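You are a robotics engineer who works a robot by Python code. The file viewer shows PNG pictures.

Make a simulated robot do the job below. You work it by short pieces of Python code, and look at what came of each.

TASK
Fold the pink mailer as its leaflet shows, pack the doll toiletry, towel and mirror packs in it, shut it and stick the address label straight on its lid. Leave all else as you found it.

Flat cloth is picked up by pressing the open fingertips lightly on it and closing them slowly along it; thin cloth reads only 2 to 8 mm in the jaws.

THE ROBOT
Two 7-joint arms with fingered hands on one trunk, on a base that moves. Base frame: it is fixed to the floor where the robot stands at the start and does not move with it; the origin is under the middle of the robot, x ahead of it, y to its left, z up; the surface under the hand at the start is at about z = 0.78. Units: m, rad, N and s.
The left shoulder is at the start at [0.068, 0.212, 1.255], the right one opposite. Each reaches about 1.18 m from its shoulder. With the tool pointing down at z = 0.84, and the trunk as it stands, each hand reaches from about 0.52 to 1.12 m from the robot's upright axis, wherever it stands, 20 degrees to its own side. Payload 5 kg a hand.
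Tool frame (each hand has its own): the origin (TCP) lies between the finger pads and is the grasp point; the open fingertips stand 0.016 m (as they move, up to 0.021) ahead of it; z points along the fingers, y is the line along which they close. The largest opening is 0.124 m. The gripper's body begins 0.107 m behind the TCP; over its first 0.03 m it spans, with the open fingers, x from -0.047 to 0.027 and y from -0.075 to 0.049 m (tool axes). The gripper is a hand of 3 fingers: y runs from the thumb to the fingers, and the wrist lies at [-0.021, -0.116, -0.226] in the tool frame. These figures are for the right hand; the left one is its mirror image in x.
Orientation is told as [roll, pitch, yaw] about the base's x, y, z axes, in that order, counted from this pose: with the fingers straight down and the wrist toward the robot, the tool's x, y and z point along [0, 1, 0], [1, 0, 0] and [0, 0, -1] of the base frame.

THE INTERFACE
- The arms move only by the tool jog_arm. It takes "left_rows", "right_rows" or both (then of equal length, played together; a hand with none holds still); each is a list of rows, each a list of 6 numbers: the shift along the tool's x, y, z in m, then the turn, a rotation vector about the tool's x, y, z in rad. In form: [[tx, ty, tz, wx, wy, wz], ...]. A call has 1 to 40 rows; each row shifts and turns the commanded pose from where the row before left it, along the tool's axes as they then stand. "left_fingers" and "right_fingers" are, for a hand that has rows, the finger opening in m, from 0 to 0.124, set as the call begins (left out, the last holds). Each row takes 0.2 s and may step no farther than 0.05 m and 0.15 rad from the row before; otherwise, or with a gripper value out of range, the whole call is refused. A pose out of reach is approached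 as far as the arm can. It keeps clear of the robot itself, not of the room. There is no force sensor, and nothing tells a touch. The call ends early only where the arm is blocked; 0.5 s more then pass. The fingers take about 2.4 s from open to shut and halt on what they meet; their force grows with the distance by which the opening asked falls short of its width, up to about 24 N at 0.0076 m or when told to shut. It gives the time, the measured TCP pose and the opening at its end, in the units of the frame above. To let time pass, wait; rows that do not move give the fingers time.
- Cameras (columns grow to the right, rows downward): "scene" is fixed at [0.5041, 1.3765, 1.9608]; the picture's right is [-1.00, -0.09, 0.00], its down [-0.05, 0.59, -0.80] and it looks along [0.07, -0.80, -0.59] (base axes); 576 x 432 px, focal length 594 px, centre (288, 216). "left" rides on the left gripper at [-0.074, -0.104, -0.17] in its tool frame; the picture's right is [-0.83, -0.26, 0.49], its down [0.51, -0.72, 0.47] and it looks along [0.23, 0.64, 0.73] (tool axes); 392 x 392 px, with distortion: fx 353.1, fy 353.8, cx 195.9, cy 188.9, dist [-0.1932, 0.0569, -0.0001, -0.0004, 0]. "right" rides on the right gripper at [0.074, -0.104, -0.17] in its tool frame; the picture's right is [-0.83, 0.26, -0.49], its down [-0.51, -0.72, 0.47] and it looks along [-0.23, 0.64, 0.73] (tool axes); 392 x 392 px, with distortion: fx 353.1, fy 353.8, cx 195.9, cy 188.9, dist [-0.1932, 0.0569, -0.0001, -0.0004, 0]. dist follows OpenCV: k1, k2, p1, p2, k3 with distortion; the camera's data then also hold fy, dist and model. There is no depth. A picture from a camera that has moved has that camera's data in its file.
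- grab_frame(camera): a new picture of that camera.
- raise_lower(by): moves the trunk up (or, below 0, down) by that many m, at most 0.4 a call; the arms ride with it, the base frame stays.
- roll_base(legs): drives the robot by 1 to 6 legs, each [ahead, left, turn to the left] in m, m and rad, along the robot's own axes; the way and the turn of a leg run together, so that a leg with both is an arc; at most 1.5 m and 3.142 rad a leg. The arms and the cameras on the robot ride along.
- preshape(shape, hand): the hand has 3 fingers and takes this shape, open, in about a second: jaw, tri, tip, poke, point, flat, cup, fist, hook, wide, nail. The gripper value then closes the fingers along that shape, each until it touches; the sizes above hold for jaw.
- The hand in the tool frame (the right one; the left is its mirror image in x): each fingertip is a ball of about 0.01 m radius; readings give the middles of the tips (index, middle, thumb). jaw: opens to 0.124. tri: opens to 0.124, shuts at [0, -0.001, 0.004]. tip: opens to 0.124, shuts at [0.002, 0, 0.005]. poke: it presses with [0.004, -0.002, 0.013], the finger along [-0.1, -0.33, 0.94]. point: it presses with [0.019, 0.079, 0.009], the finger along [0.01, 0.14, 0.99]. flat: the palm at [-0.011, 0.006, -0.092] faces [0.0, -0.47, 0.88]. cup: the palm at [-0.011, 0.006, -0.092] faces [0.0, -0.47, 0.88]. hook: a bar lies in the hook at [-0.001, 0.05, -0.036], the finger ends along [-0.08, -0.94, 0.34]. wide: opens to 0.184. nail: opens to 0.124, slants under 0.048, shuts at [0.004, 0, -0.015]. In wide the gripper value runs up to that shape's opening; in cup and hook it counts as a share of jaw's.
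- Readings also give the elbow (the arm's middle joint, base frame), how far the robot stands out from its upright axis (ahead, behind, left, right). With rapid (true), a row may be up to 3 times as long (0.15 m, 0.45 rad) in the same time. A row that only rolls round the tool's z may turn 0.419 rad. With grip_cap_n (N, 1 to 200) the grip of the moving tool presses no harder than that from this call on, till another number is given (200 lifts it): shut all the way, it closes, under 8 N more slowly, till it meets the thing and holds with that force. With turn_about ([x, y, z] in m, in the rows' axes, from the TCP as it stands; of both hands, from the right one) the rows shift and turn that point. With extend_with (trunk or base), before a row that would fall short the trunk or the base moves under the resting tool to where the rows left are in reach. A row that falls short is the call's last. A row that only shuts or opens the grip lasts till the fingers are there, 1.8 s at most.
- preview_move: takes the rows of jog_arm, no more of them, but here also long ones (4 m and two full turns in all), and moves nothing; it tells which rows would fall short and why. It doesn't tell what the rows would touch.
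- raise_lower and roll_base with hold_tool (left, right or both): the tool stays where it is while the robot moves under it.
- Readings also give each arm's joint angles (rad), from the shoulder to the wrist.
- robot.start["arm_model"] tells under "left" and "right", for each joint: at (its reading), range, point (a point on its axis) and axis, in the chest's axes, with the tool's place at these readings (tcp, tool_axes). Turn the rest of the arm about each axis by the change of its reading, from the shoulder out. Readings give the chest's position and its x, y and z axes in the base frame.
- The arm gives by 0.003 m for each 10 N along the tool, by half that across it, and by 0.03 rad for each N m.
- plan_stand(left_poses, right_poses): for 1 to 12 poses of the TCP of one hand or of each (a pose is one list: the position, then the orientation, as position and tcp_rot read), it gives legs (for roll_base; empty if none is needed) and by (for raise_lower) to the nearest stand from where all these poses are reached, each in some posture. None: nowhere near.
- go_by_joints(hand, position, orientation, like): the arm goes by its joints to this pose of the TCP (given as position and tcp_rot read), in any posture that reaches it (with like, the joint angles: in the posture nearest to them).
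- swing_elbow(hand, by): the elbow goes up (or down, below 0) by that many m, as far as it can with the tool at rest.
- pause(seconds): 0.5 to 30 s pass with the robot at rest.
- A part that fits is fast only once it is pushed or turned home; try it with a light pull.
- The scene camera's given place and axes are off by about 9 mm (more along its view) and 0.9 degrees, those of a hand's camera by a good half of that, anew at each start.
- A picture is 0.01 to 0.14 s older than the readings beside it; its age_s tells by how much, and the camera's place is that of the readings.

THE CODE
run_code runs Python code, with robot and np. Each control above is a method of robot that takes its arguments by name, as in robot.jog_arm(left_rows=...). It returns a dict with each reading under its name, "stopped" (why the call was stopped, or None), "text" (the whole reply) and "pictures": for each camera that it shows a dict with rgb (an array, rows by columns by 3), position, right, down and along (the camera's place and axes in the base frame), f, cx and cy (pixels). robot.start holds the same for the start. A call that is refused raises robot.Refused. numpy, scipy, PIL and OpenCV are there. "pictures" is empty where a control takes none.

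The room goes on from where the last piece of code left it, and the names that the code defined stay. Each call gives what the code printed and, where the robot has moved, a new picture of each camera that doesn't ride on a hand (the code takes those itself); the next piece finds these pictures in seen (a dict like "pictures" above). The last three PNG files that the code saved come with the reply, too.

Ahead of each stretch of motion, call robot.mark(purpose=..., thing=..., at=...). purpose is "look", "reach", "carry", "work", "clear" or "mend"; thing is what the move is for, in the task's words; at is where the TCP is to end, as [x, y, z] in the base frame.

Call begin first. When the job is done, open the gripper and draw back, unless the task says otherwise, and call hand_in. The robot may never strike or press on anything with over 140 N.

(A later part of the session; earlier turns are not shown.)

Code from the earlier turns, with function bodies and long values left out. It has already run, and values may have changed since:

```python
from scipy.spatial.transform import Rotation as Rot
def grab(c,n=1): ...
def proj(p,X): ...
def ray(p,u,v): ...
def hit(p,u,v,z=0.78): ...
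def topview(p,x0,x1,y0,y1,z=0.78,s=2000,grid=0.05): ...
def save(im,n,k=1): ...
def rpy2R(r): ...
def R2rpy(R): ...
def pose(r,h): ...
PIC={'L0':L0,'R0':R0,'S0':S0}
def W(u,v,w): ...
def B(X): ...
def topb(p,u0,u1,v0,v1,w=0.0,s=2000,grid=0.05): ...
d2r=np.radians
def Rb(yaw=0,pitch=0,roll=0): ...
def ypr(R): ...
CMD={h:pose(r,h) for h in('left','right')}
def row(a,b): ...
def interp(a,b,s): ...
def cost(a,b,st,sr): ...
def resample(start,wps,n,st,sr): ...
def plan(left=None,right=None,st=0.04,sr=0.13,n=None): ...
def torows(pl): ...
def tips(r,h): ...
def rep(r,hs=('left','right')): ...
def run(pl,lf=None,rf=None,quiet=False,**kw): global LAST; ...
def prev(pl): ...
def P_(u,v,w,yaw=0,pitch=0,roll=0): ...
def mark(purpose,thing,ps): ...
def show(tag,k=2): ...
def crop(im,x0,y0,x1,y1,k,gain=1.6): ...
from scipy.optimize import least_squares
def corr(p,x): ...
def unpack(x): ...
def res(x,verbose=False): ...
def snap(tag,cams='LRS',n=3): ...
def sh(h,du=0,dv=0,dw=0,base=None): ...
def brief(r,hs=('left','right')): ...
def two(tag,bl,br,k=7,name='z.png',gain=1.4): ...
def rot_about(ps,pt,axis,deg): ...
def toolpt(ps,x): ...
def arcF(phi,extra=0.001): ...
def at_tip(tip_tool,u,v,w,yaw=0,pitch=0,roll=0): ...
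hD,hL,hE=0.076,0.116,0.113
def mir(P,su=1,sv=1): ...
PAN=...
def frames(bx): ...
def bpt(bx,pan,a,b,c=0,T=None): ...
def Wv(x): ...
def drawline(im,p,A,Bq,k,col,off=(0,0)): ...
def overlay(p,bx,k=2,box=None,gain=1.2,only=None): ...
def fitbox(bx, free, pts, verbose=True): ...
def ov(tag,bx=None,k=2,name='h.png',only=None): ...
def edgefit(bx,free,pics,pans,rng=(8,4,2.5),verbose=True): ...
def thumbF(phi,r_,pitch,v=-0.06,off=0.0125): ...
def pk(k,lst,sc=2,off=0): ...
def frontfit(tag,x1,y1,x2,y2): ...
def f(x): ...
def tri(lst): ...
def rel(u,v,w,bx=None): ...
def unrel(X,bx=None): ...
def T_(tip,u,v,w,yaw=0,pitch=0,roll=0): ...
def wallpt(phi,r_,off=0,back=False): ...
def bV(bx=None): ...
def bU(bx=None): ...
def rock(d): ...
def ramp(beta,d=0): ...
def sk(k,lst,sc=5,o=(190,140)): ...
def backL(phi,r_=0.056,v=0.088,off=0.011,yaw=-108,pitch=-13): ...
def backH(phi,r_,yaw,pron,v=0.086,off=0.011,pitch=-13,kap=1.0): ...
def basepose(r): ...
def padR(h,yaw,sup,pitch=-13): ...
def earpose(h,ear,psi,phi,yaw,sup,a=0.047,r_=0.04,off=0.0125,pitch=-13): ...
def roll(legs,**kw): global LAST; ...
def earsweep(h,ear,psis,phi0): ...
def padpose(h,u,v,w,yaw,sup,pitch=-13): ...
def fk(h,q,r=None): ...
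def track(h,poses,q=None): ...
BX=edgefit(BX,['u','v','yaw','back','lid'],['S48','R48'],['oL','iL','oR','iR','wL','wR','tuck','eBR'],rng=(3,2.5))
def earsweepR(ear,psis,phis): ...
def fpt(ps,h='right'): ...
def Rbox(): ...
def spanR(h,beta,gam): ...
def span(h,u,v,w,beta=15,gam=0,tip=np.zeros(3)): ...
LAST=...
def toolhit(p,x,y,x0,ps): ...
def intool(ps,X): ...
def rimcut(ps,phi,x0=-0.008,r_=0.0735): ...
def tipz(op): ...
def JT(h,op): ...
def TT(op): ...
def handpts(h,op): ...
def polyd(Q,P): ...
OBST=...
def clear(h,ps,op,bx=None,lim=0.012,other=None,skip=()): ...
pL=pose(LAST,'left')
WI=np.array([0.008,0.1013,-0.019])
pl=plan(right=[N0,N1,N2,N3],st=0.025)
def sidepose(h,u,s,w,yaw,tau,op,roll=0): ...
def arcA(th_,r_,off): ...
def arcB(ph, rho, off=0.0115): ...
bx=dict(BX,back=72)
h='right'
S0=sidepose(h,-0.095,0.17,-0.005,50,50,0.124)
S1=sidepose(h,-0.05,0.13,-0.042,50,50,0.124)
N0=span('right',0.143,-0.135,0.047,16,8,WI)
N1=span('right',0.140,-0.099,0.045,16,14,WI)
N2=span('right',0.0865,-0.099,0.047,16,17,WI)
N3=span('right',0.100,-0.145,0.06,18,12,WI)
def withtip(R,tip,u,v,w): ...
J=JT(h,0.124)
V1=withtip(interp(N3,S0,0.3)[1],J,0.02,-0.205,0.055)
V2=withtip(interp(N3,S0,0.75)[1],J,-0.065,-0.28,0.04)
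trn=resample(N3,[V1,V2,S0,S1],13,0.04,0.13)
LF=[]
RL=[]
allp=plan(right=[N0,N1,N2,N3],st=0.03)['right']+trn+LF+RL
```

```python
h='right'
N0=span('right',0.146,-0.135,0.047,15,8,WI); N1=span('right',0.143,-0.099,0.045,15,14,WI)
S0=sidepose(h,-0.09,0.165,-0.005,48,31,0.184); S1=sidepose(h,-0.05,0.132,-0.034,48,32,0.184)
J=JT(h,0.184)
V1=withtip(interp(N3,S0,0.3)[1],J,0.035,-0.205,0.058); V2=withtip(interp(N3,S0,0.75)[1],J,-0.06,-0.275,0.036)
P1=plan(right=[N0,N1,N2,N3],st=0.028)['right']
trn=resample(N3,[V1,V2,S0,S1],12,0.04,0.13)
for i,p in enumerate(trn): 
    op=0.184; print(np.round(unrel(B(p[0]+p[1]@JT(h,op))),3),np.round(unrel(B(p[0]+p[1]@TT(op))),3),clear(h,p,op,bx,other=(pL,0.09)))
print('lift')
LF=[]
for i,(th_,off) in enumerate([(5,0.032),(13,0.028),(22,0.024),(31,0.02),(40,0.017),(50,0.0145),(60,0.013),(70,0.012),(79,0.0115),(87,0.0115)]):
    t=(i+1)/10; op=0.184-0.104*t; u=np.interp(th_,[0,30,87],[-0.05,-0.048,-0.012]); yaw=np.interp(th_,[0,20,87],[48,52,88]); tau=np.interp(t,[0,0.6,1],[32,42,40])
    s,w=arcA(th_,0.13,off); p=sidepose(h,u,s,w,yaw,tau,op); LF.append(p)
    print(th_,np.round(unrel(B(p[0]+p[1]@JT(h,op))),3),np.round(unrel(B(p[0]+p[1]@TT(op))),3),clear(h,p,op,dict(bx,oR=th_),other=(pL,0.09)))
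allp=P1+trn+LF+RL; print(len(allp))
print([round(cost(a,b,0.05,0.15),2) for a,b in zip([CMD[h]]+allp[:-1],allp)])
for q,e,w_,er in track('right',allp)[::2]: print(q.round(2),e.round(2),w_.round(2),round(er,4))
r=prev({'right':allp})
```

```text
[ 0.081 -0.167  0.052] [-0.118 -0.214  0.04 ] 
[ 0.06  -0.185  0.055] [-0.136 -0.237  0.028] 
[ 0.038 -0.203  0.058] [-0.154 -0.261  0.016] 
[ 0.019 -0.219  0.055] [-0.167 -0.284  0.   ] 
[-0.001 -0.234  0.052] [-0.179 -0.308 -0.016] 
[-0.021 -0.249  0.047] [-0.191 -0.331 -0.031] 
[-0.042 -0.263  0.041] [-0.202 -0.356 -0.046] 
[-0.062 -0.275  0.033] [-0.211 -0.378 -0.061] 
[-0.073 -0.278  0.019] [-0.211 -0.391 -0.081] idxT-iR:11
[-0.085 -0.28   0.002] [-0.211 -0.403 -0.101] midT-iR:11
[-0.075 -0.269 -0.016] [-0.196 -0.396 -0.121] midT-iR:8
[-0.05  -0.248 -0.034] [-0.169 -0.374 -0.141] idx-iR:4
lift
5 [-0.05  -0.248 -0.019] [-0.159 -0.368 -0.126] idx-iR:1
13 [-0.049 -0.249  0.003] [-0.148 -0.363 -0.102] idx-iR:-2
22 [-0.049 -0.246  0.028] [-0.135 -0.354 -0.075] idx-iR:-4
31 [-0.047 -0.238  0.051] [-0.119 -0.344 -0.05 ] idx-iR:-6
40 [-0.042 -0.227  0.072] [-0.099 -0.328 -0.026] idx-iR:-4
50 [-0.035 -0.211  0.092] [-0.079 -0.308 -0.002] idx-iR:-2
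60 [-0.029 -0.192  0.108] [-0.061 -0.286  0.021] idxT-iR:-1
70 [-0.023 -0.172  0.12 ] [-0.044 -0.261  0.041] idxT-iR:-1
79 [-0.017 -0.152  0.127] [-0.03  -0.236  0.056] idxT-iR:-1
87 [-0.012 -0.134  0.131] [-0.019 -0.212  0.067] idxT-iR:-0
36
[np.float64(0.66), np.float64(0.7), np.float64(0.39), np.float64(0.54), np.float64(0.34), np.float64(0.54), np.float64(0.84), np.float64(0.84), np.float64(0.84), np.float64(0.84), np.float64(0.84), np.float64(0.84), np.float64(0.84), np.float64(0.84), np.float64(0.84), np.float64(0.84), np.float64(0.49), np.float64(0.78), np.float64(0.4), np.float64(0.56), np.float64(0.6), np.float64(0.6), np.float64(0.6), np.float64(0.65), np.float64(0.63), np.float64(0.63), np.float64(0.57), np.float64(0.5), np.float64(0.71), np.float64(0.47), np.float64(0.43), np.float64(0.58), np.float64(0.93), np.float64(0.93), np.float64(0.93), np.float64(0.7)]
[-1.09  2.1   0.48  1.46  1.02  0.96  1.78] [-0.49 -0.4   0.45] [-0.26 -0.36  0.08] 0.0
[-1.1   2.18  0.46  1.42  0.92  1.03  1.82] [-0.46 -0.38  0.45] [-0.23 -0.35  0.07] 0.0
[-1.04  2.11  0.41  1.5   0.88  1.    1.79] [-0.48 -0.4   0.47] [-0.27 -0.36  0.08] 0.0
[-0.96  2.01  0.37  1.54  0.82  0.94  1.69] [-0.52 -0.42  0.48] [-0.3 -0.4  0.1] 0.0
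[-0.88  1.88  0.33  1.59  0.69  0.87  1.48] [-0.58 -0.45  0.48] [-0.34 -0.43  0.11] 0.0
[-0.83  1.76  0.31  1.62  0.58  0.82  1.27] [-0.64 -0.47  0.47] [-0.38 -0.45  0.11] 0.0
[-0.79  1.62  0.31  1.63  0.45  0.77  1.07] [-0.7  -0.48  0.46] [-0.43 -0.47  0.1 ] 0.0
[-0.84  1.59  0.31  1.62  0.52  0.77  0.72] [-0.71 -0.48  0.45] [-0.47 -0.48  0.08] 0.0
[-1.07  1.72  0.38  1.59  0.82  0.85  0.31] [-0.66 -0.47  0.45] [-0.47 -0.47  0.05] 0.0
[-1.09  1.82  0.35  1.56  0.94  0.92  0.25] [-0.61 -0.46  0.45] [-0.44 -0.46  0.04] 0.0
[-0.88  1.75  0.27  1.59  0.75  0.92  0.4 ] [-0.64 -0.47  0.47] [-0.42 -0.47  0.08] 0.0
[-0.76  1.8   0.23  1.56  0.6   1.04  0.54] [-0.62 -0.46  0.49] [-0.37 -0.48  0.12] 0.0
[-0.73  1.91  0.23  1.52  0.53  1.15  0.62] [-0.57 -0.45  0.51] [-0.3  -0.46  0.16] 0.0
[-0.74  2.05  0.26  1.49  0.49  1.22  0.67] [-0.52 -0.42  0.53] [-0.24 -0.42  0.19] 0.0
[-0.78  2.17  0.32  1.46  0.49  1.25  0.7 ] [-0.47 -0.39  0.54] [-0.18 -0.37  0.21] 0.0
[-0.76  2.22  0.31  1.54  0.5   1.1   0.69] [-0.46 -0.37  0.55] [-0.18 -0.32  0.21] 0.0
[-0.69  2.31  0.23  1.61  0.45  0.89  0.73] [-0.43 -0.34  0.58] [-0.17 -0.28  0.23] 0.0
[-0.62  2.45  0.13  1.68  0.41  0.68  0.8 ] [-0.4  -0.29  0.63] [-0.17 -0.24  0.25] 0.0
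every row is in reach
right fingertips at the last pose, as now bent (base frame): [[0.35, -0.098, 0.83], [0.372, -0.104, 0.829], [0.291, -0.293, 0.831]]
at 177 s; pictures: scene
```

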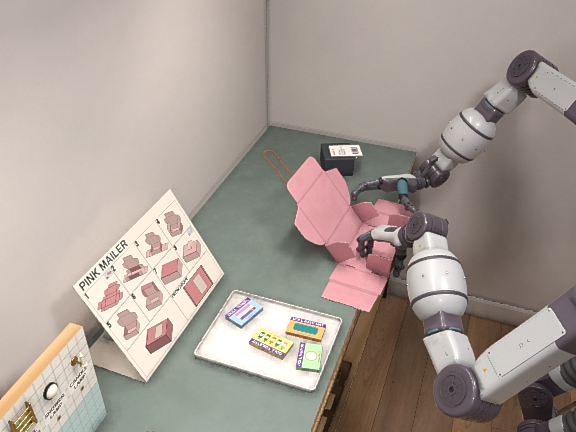

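```python
c0=CMD['right']
P1=[interp(c0,N0,0.5),N0,interp(N0,N1,0.6),N1,interp(N1,N2,0.4),interp(N1,N2,0.8),N2,N2]
pl={'right':P1}; r=prev(pl); assert 'every row' in r['text']
mark('work','stand the back wall of the mailer upright',N2)
r=run(pl)
snap('56',cams='S'); save(overlay(PIC['S56'],dict(BX,back=90,lid=0),4,box=(200,110,440,310)),'s0.png')
pl={'right':[interp(N2,N3,0.5),N3]+trn}; r=prev(pl); assert 'every row' in r['text']
mark('reach','right side panel of the mailer',S1)
r=run(pl)
snap('57'); b2=dict(BX,back=72,lid=-2)
ov('57',b2)
save(overlay(PIC['S57'],b2,4,box=(220,110,480,310)),'s.png')
```

```text
every row is in reach
right fingertips at the last pose, as now bent (base frame): [[0.41, -0.212, 0.824], [0.411, -0.217, 0.801], [0.206, -0.208, 0.816]]
t 179.7 stopped None
right [-0.2    -0.1027  0.032 ] [12.6 -0.3 74.3] err mm [-1.9  2.8 -2.1] deg 0.4 open 0.1837 elbow [-0.46 -0.38  0.47] q [-1.04, 2.169, 0.361, 1.504, 0.932, 1.051, 1.749]
   tips [[-0.0983, -0.0954, 0.0471], [-0.0964, -0.1011, 0.0229], [-0.2964, -0.1446, 0.0366]]
EXTRA ["right joints allow a turn about the tool's z of: [1.222, -0.524]"]
every row is in reach
right fingertips at the last pose, as now bent (base frame): [[0.226, -0.297, 0.742], [0.239, -0.318, 0.742], [0.079, -0.389, 0.635]]
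t 183.2 stopped None
right [-0.3001 -0.2868 -0.1091] [ 43.8 -32.   -0.3] err mm [ 0.9  0.2 -5. ] deg 0.3 open 0.1837 elbow [-0.58 -0.45  0.44] q [-1.1, 1.904, 0.264, 1.545, 1.077, 0.962, 0.171]
   tips [[-0.2512, -0.2289, -0.0401], [-0.2345, -0.2446, -0.0403], [-0.3709, -0.355, -0.1464]]
EXTRA ["right joints allow a turn about the tool's z of: [1.745, -2.967]"]
at 183 s; pictures: scene, s0.png, h.png, s.png
```

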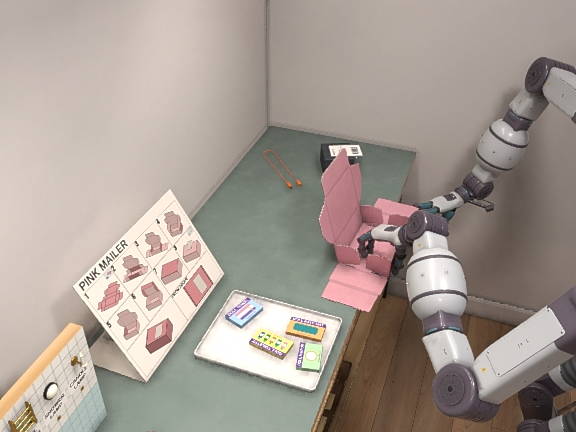

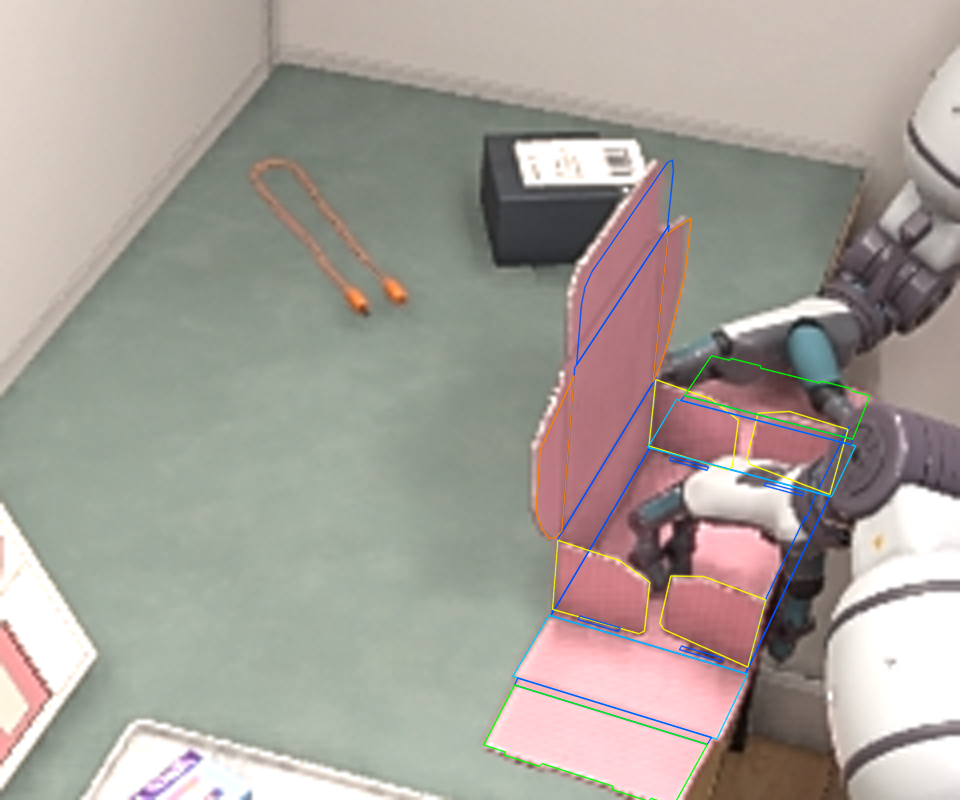

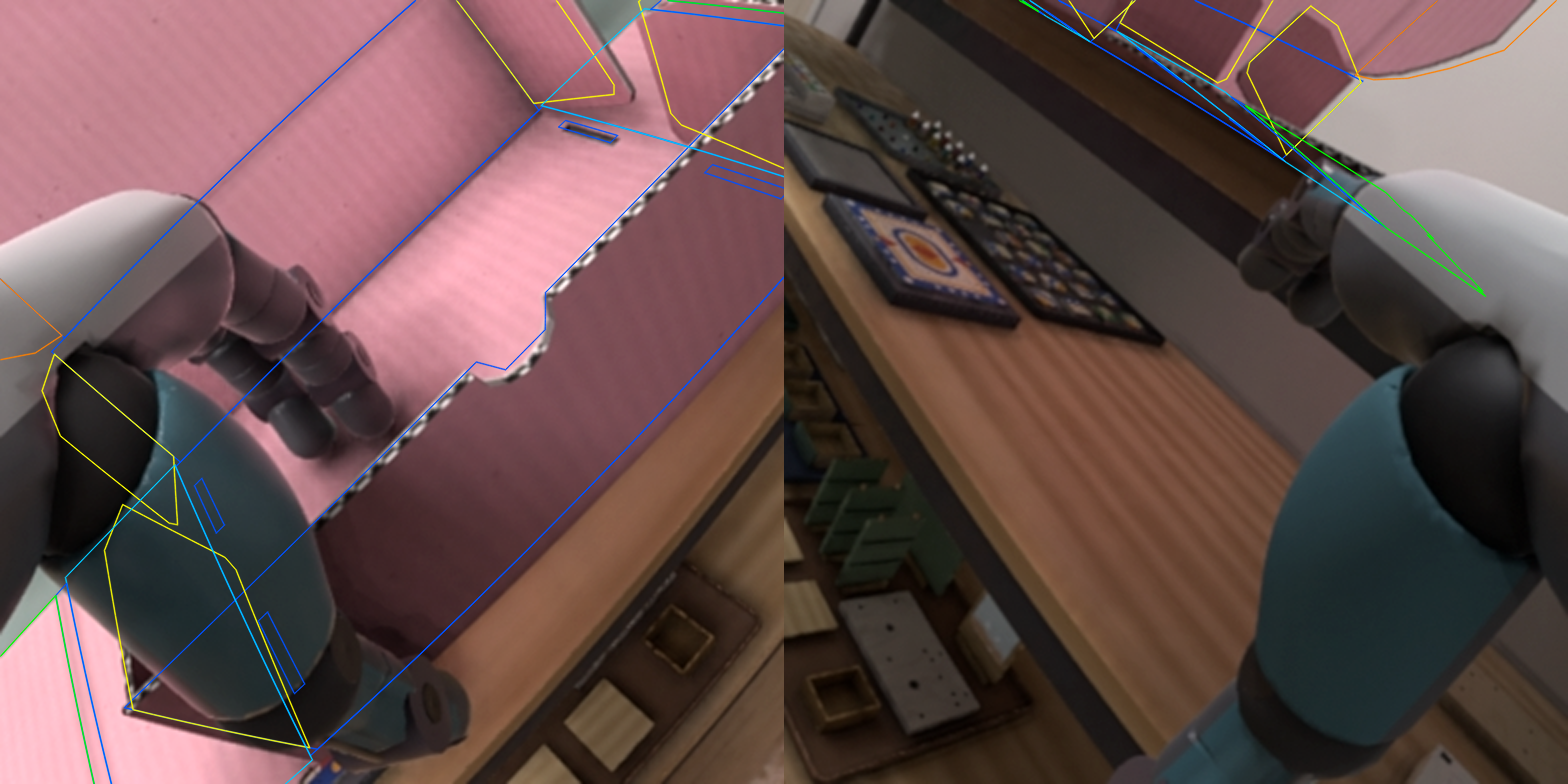

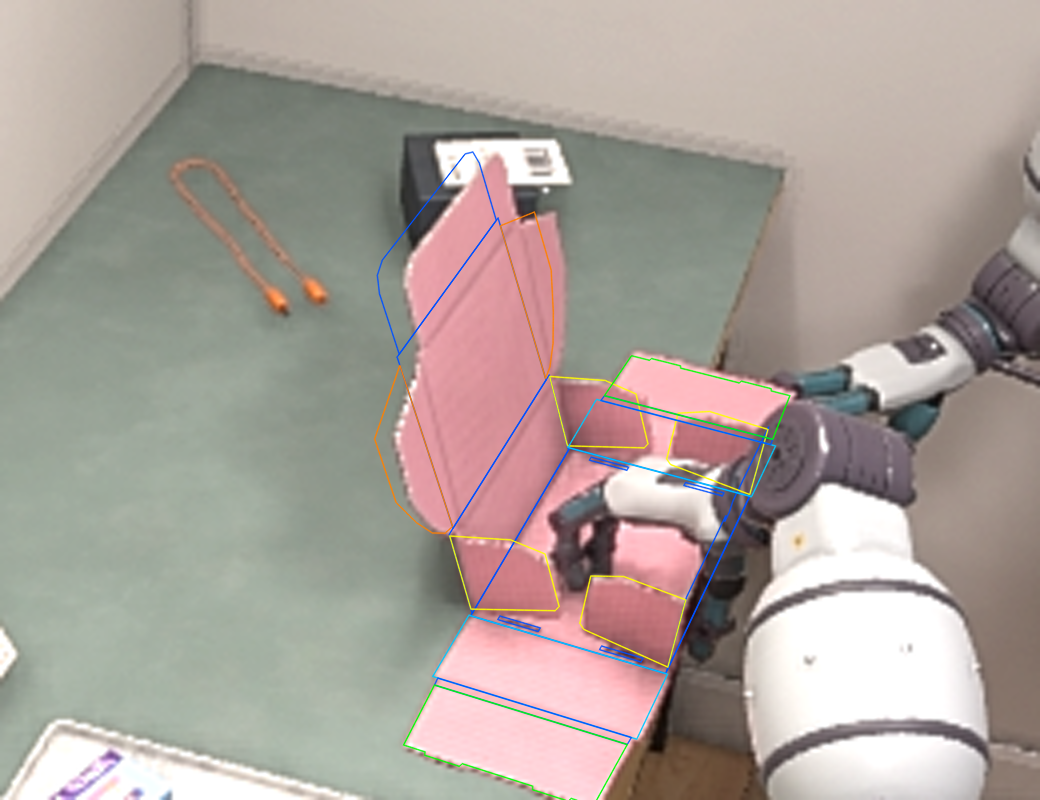

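```python
BX.update(back=75.5,lid=0,eBR=86)
pl={'right':LF}; r=prev(pl); assert 'every row' in r['text']
mark('work','fold the right side wall of the mailer up',LF[-1])
r=run(pl,rf=0.08)
snap('58'); b2=dict(BX,oR=85,eBR=90,eFR=90)
ov('58',b2)
save(overlay(PIC['S58'],b2,4,box=(220,110,480,310)),'s.png')
```

```text
every row is in reach
right fingertips at the last pose, as now bent (base frame): [[0.303, -0.186, 0.958], [0.325, -0.193, 0.958], [0.255, -0.336, 0.828]]
t 185.7 stopped None
right [-0.2033 -0.1674  0.0977] [ 83.6 -39.9   0.1] err mm [ 1.7 -0.3 -4.5] deg 0.1 open 0.0658 elbow [-0.46 -0.38  0.55] q [-0.726, 2.208, 0.136, 1.466, 0.62, 1.312, 0.585]
   tips [[-0.207, -0.1329, 0.1202], [-0.1845, -0.1331, 0.1226], [-0.2075, -0.1954, 0.0696]]
EXTRA ["right joints allow a turn about the tool's z of: [2.443, -6.283]"]
at 186 s; pictures: scene, h.png, s.png
```

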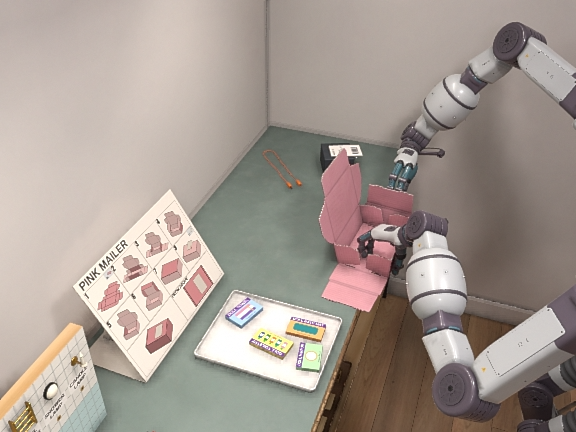

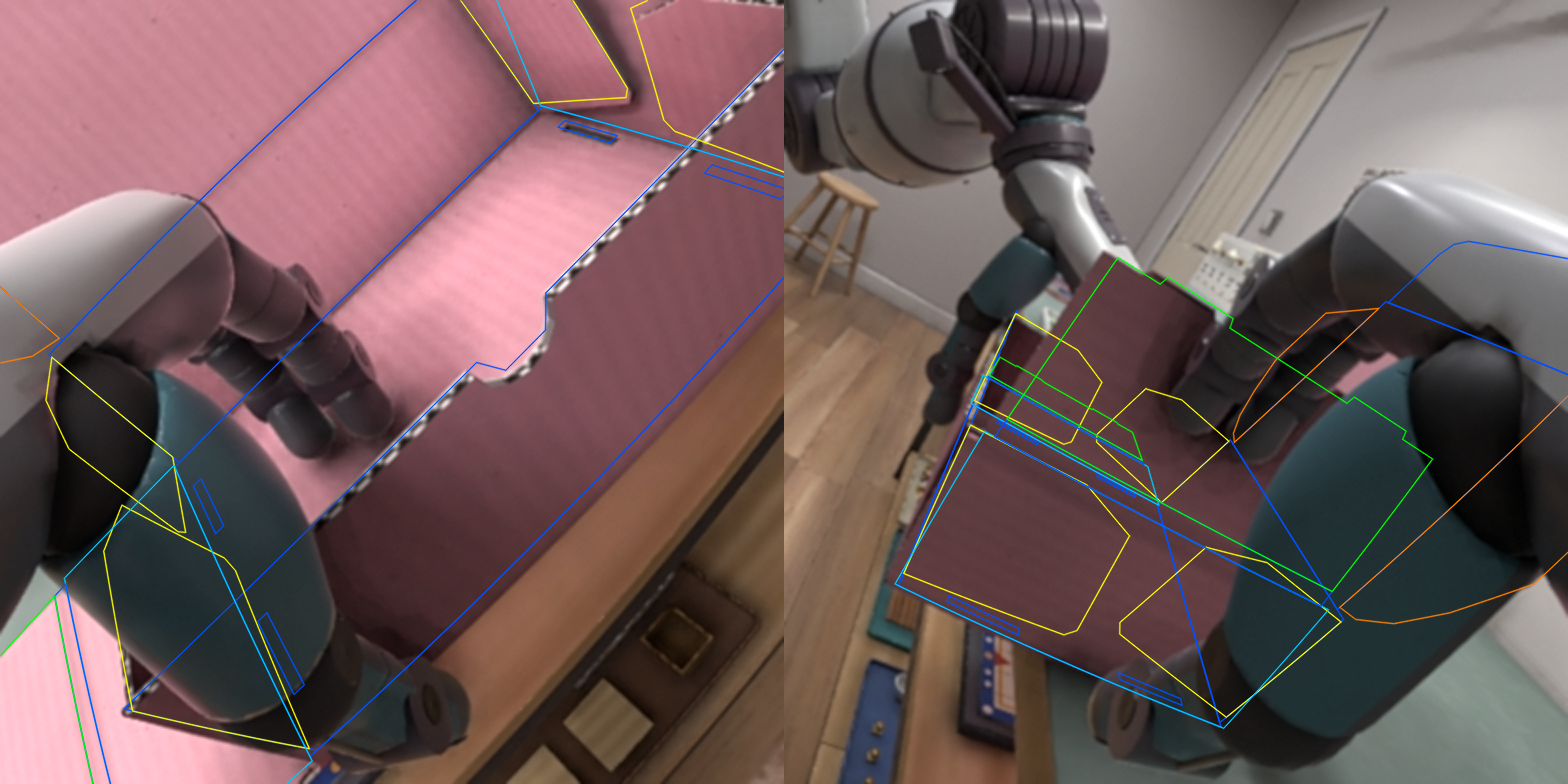

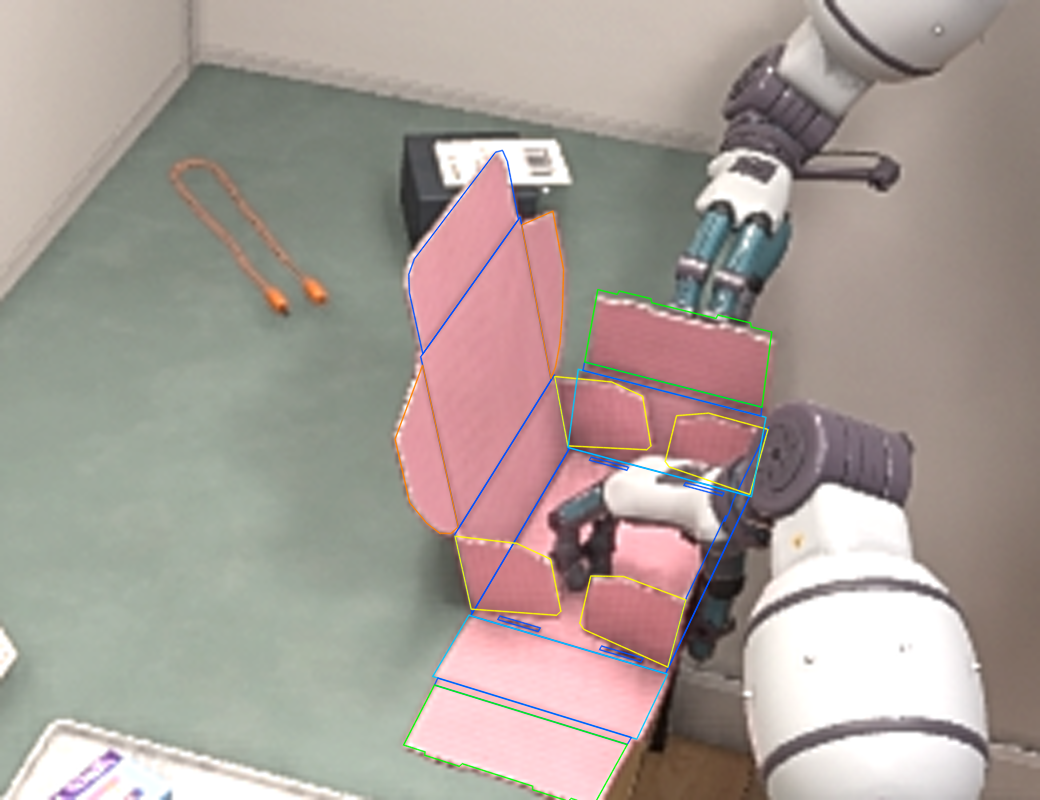

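```python
print(LAST['right_fingertips'],LAST['right_opening'],LAST['right_shape'])
save(np.hstack([crop(PIC['R58']['rgb'],20,100,260,392,3,2.0),crop(PIC['S58']['rgb'],350,170,430,243,12,1.3)[:876]]),'a.png')
b2=dict(BX,oR=78,bR=7,iR=7,eBR=90,eFR=88)
save(overlay(PIC['R58'],b2,3,gain=1.8,only=['oR','bR','iR','front']),'b.png')
```

```text
[[0.0075, 0.0404, 0.0045], [-0.0149, 0.0437, 0.0041], [0.001, -0.0397, 0.0034]] 0.0658 wide
at 186 s; pictures: a.png, b.png
```

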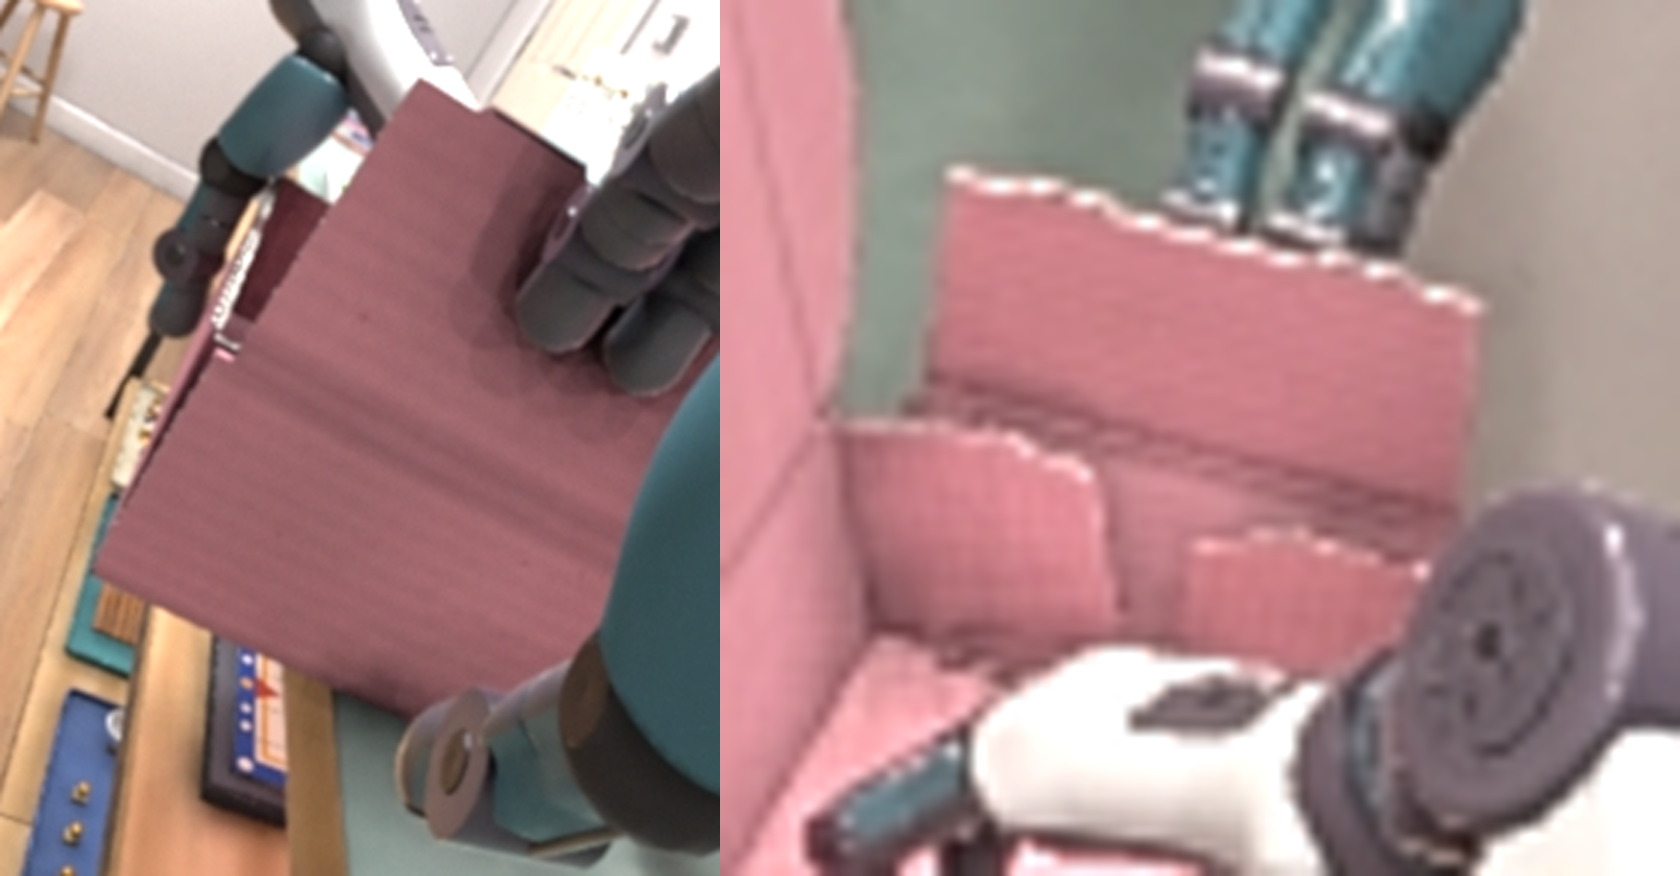

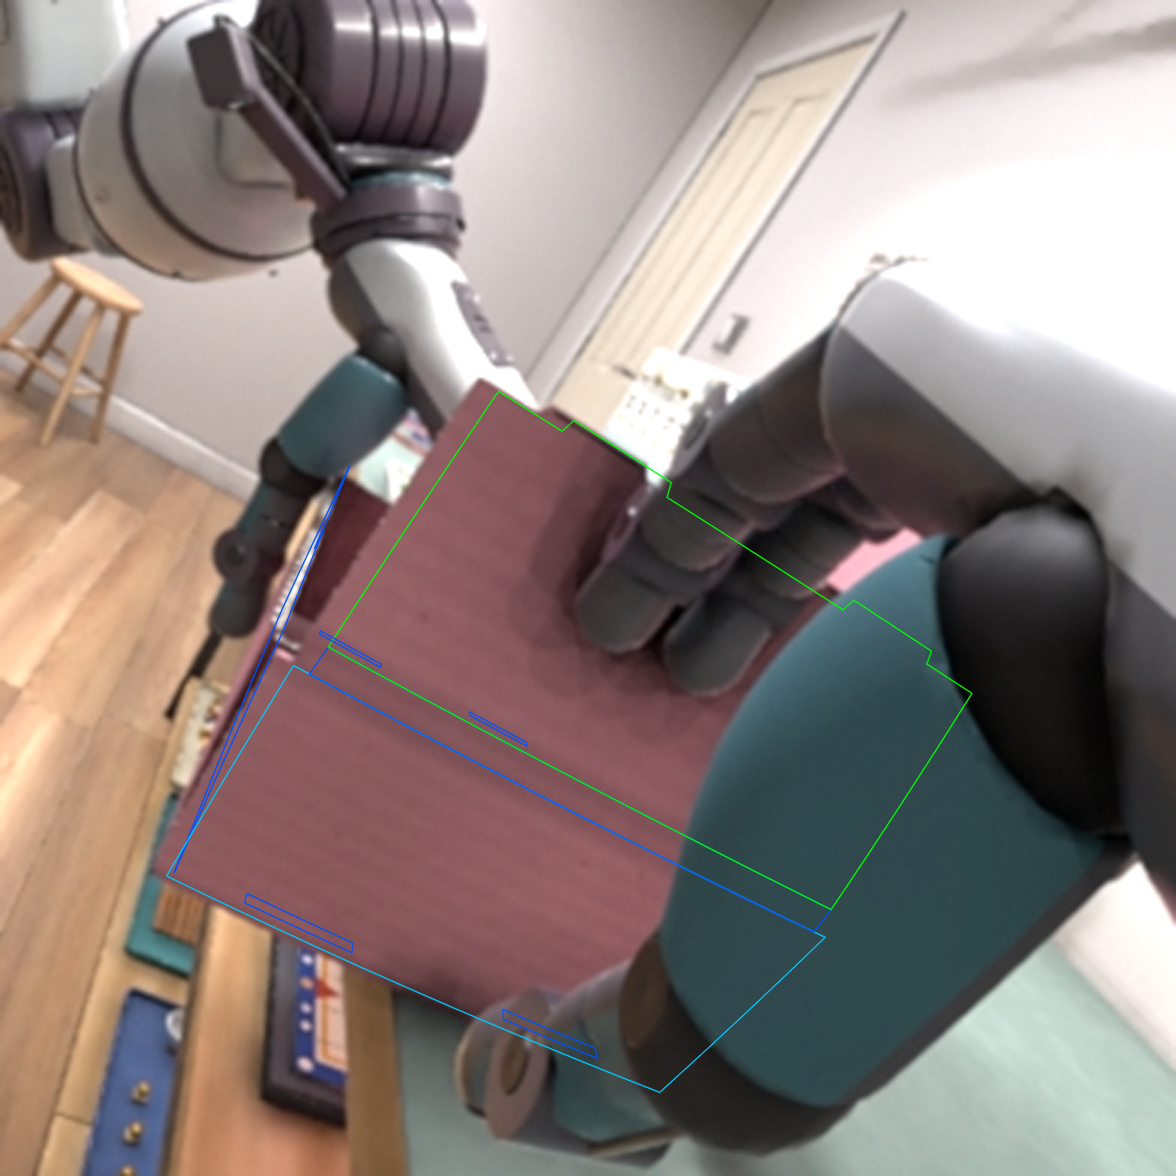

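```python
pts=pk('R58',[('oR',-0.0775,-0.116,156,868),('oR',-0.0775,-0.191,274,653),('iR',-0.0702,-0.2662,483,381),('iR',-0.053,-0.2695,555,409)],sc=3)
pts+=[('S58','iR',0.0702,-0.2662,350+(948-720)/12,170+176/12),('S58','iR',-0.0702,-0.2662,350+(1484-720)/12,170+306/12),('S58','oR',0.0775,-0.191,350+(905-720)/12,170+400/12)]
def fb2(bx,free,pts):
    def f(x):
        b=dict(bx);b.update(zip(free,x)); b['iR']=b.get('bR',0); b['iL']=b.get('bL',0);T=frames(b)
        return np.concatenate([(proj(PIC[k],Wv(bpt(b,n,a,c,T=T)))-[x_,y_])*(2 if k[0]=='S' else 1) for k,n,a,c,x_,y_ in pts])
    s=least_squares(f,[bx.get(n,0) for n in free],x_scale=[0.001 if n in 'uvw' else 0.5 for n in free],loss='soft_l1')
    b=dict(bx);b.update(zip(free,map(float,s.x))); b['iR']=b.get('bR',0); b['iL']=b.get('bL',0); print({n:round(b[n],4) for n in free},s.fun.round(1)); return b
b3=fb2(b2,['u','v','oR','bR'],pts)
pR=pose(LAST,'right')
for op in(0.06,0.07,0.08): print(op,proj(PIC['R58'],pR[0]+pR[1]@np.array([0.008,op/2+0.0098,0.0045]))*3,proj(PIC['R58'],pR[0]+pR[1]@np.array([-0.015,op/2+0.0098,0.0045]))*3)
b=edgefit(dict(BX),['u','v','yaw'],['S58'],['oL','iL'])
print(unrel(B(pR[0]+np.array(LAST['right_fingertips'])@pR[1].T)).round(4))
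```

```text
{'u': -0.1776, 'v': 0.0082, 'oR': 78.9148, 'bR': 9.7761} [ 0.2 -0.4  2.9  0.1 -0.4 -0.3 -0.3 -0.3  0.8 -0.  -1.2 -0.3  1.4 -3. ]
0.06 [613.8009 636.1078] [699.0971 686.3192]
0.07 [619.3065 618.7836] [703.3557 668.794 ]
0.08 [624.661 601.918] [707.4917 651.7103]
{'u': -0.175, 'v': 0.0096, 'yaw': -4.5567} n 33 med res 0.2
[[-0.0219 -0.1412  0.1202]
 [ 0.0005 -0.1398  0.1226]
 [-0.0177 -0.2035  0.0696]]
at 186 s; pictures: none, as the robot has not moved
```

```python
BX.update(u=-0.176,v=0.0088,yaw=-4.4,eBR=90,eFR=89)
h='right'; RL=[]
for ph,rho,tau,op,u in [(12,0.05,40,0.072,-0.006),(30,0.05,39,0.064,0),(50,0.05,38,0.058,0.004),(70,0.05,35,0.056,0.004),(90,0.05,30,0.056,0.004)]:
    s,w=arcB(ph,rho); p=sidepose(h,u,s,w+0.003,90,tau,op); RL.append(p)
    print(ph,np.round(unrel(B(p[0]+p[1]@JT(h,op))),3),np.round(unrel(B(p[0]+p[1]@TT(op))),3),clear(h,p,op,dict(BX,oR=90,bR=ph/2,iR=ph/2),other=(pL,0.09)))
pl={'right':RL}; r=prev(pl); assert 'every row' in r['text']
mark('work','roll the right inner wall of the mailer over the ears',RL[-1])
r=run(pl,rf=0.057)
snap('59'); b2=dict(BX,oR=90,bR=45,iR=45)
ov('59',b2)
save(np.hstack([overlay(PIC['S59'],b2,8,box=(320,160,440,270)),crop(PIC['S59']['rgb'],320,160,440,270,8,1.2)]),'s.png')
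```

```text
12 [-0.006 -0.116  0.136] [-0.01  -0.187  0.078] idxT-iR:0
30 [ 0.    -0.099  0.134] [-0.004 -0.165  0.082] idxT-iR:0
50 [ 0.004 -0.082  0.125] [-0.    -0.144  0.078] idxT-iR:0
70 [ 0.004 -0.069  0.112] [-0.    -0.132  0.069] idxT-iR:0 thT-oR:5 thT-bR:7 thT-eFR:9
90 [ 0.004 -0.061  0.094] [-0.    -0.128  0.057] midT-iR:0 thT-oR:0 thT-eFR:5 thT-eBR:10 thT-bR:10
every row is in reach
right fingertips at the last pose, as now bent (base frame): [[0.336, -0.133, 0.876], [0.359, -0.139, 0.877], [0.315, -0.218, 0.828]]
t 187.5 stopped None
right [-0.1839 -0.0865  0.0775] [ 85.7 -30.2  -0.4] err mm [-0.5  0.5 -1.9] deg 0.4 open 0.0572 elbow [-0.42 -0.34  0.58] q [-0.693, 2.335, 0.164, 1.588, 0.627, 1.056, 0.59]
   tips [[-0.1886, -0.0488, 0.0939], [-0.1657, -0.0536, 0.0923], [-0.1868, -0.1197, 0.0535]]
EXTRA ["right joints allow a turn about the tool's z of: [1.222, -6.283]"]
at 188 s; pictures: scene, h.png, s.png
```

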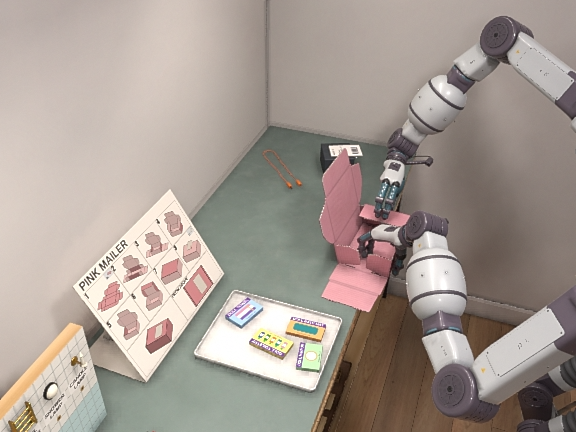

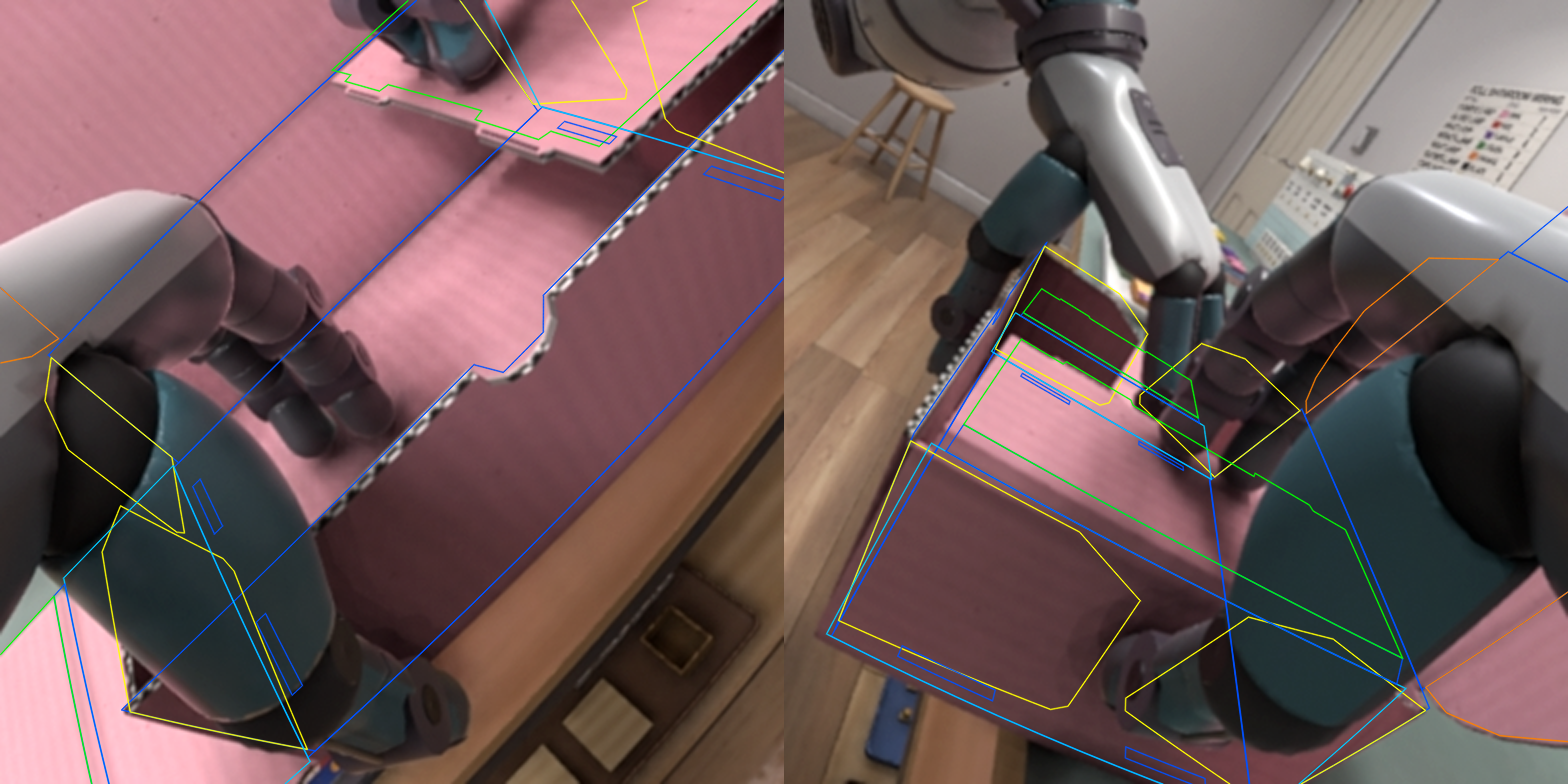

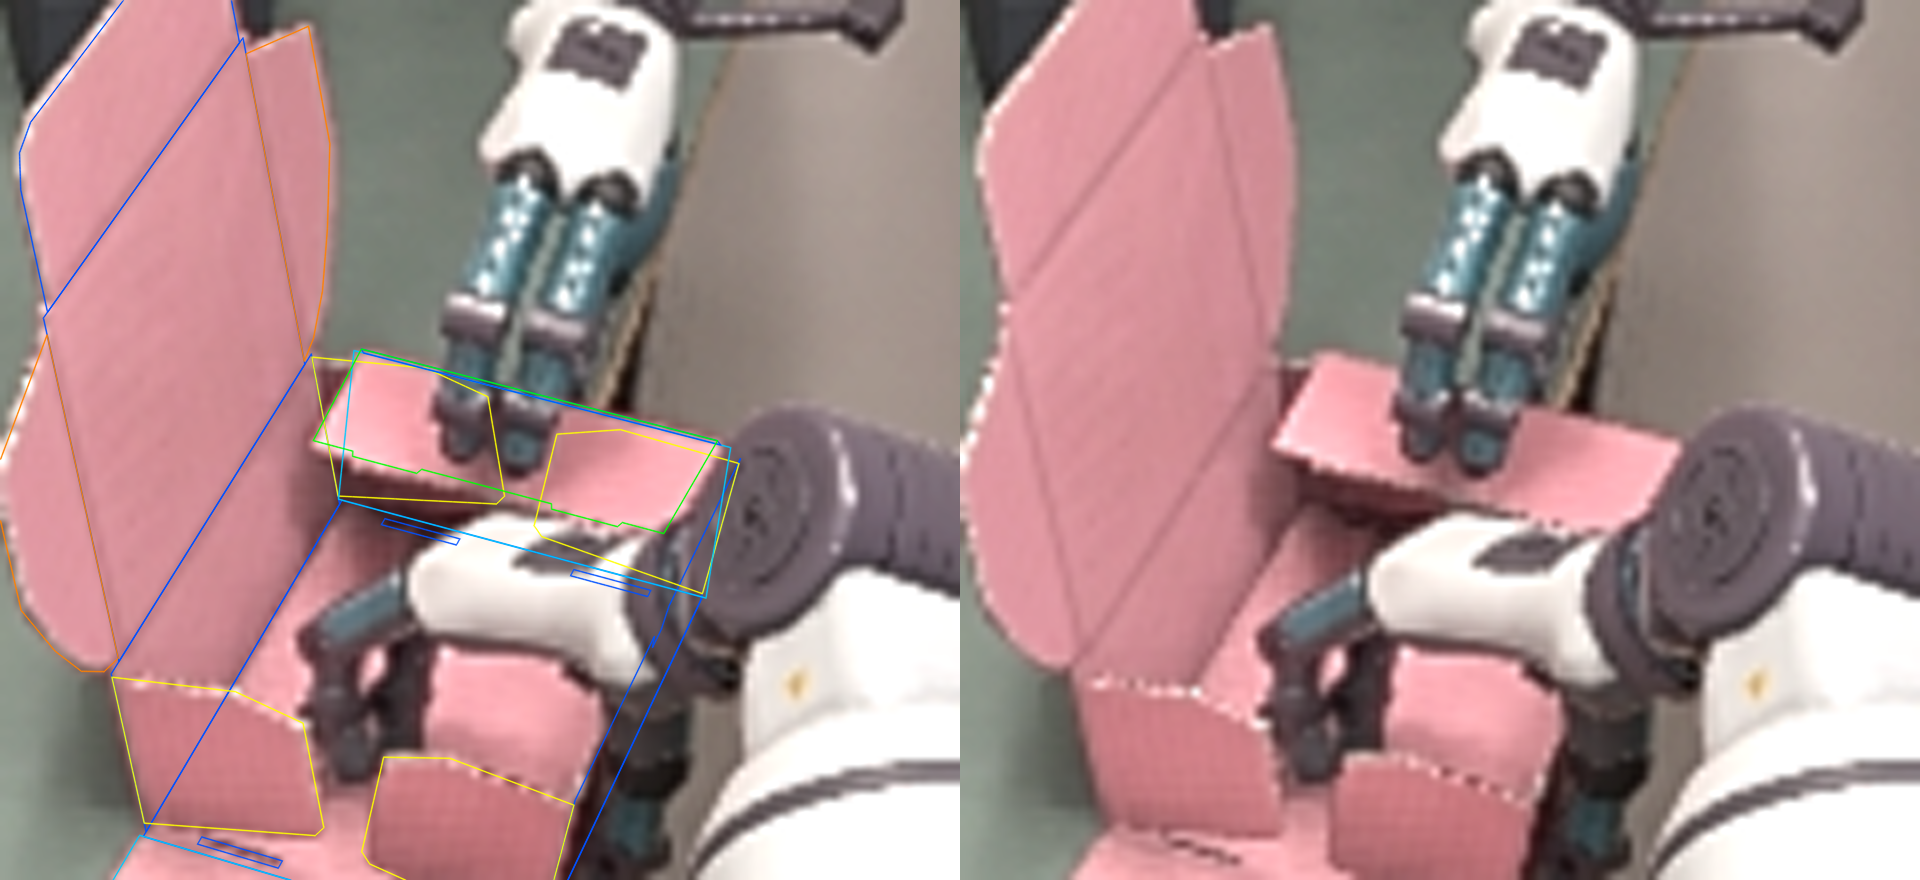

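```python
def rollposes(h,u0,dw=0.002,ds=0.0):
    A=[];Bq=[]
    for ph,rho,tau,op in [(102,0.05,26,0.057),(114,0.05,22,0.057)]:
        s,w=arcB(ph,rho); A.append((sidepose(h,u0,s+ds,w+dw,90,tau,op),ph,op))
    for ph,rho,tau,op in [(128,0.049,16,0.046),(143,0.048,10,0.035),(157,0.047,5,0.025),(172,0.046,1,0.014),(180,0.045,0,0.009)]:
        s,w=arcB(ph,rho); Bq.append((sidepose(h,u0,s+ds,w+dw,90,tau,op),ph,op))
    return A,Bq
A_,B_=rollposes('right',0.004)
for p,ph,op in A_+B_: print(ph,np.round(unrel(B(p[0]+p[1]@JT(h,op))),3),np.round(unrel(B(p[0]+p[1]@TT(op))),3),clear(h,p,op,dict(BX,oR=90,bR=ph/2,iR=ph/2),other=(pL,0.09),lim=0.006))
r=prev({'right':[x[0] for x in A_+B_]}); assert 'every row' in r['text']
mark('work','roll the right inner wall of the mailer down against the ears',B_[-1][0])
r=run({'right':[x[0] for x in A_]})
r=run({'right':[x[0] for x in B_]+[B_[-1][0]]*2},rf=0.0,grip_cap_n=10)
print(r['text'][:200])
snap('60'); b2=dict(BX,oR=90,bR=90,iR=90)
ov('60',b2)
save(np.hstack([overlay(PIC['S60'],b2,8,box=(320,160,440,270)),crop(PIC['S60']['rgb'],320,160,440,270,8,1.2)]),'s.png')
save(crop(PIC['L60']['rgb'],220,0,392,130,8,1.5),'z.png')
```

```text
102 [ 0.004 -0.059  0.082] [ 0.    -0.129  0.049] idxT-iR:-1 thT-oR:2 thT-eFR:6
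114 [ 0.004 -0.06   0.071] [-0.    -0.132  0.043] midT-iR:-1 thT-oR:5
128 [ 0.004 -0.064  0.059] [-0.    -0.128  0.042] idxT-iR:-1 thT-oR:1 thT-eFR:4
143 [ 0.004 -0.071  0.048] [ 0.    -0.126  0.039] thT-oR:-1 midT-iR:-1 thT-eFR:2 thT-eBR:6
157 [ 0.004 -0.08   0.04 ] [-0.    -0.125  0.037] thT-oR:-2 idxT-iR:-1 thT-eFR:2 thT-eBR:5
172 [ 0.004 -0.091  0.034] [-0.    -0.126  0.034] thT-oR:-2 idxT-iR:-1 thT-eFR:2 thT-eBR:4
180 [ 0.004 -0.098  0.032] [-0.    -0.127  0.033] idxT-iR:-1 thT-oR:-0 thT-eFR:3 midT-eBR:4
every row is in reach
right fingertips at the last pose, as now bent (base frame): [[0.328, -0.154, 0.808], [0.351, -0.162, 0.808], [0.31, -0.232, 0.809]]
t 188.8 stopped None
right [-0.1835 -0.0875  0.065 ] [ 85.8 -23.4  -0.7] err mm [-0.1  0.4  4.2] deg 1.5 open 0.059 elbow [-0.42 -0.33  0.59] q [-0.672, 2.346, 0.171, 1.621, 0.555, 0.927, 0.641]
   tips [[-0.189, -0.0498, 0.0759], [-0.1647, -0.0496, 0.0777], [-0.1859, -0.1227, 0.046]]
EXTRA ["right joints allow a turn about the tool's z of: [1.047, -6.283]"]
!!! STOPPED stopped in row 6 (right hand): the arm was blocked; the commanded pose is now the measured one
t 190.4 stopped stopped in row 6 (right hand): the arm was blocked; the commanded pose is now the measured one
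right [-0.177  -0.0897  0.0689] [86.4 -9.2 -0.9] err mm [ 7.5 12.9 32.4] deg 9.3 open 0.0584 elbow [-0.43 -0.33  0.62] q [-0.595, 2.358, 0.215, 1.703, 0.26, 0.686, 0.916]
   tips [[-0.1839, -0.0473, 0.0709], [-0.1592, -0.0467, 0.0721], [-0.1796, -0.1197, 0.0605]]
EXTRA ["right joints allow a turn about the tool's z of: [3.491, -6.283]", 'stopped in row 6 (right hand): the arm was blocked; the commanded pose is now the measured one']
t: 190.4
left_position: [0.3426, -0.0235, 0.7927]
left_tcp_rot: [0.009, -0.115, -0.686]
left_opening: 0.0822
left_shape: jaw
left_fingertips: [[-0.0075, 0.0527, 0.0052], [0.0157, 0.0435, 0.0046], [0.0
at 191 s; pictures: scene, h.png, s.png, z.png
```

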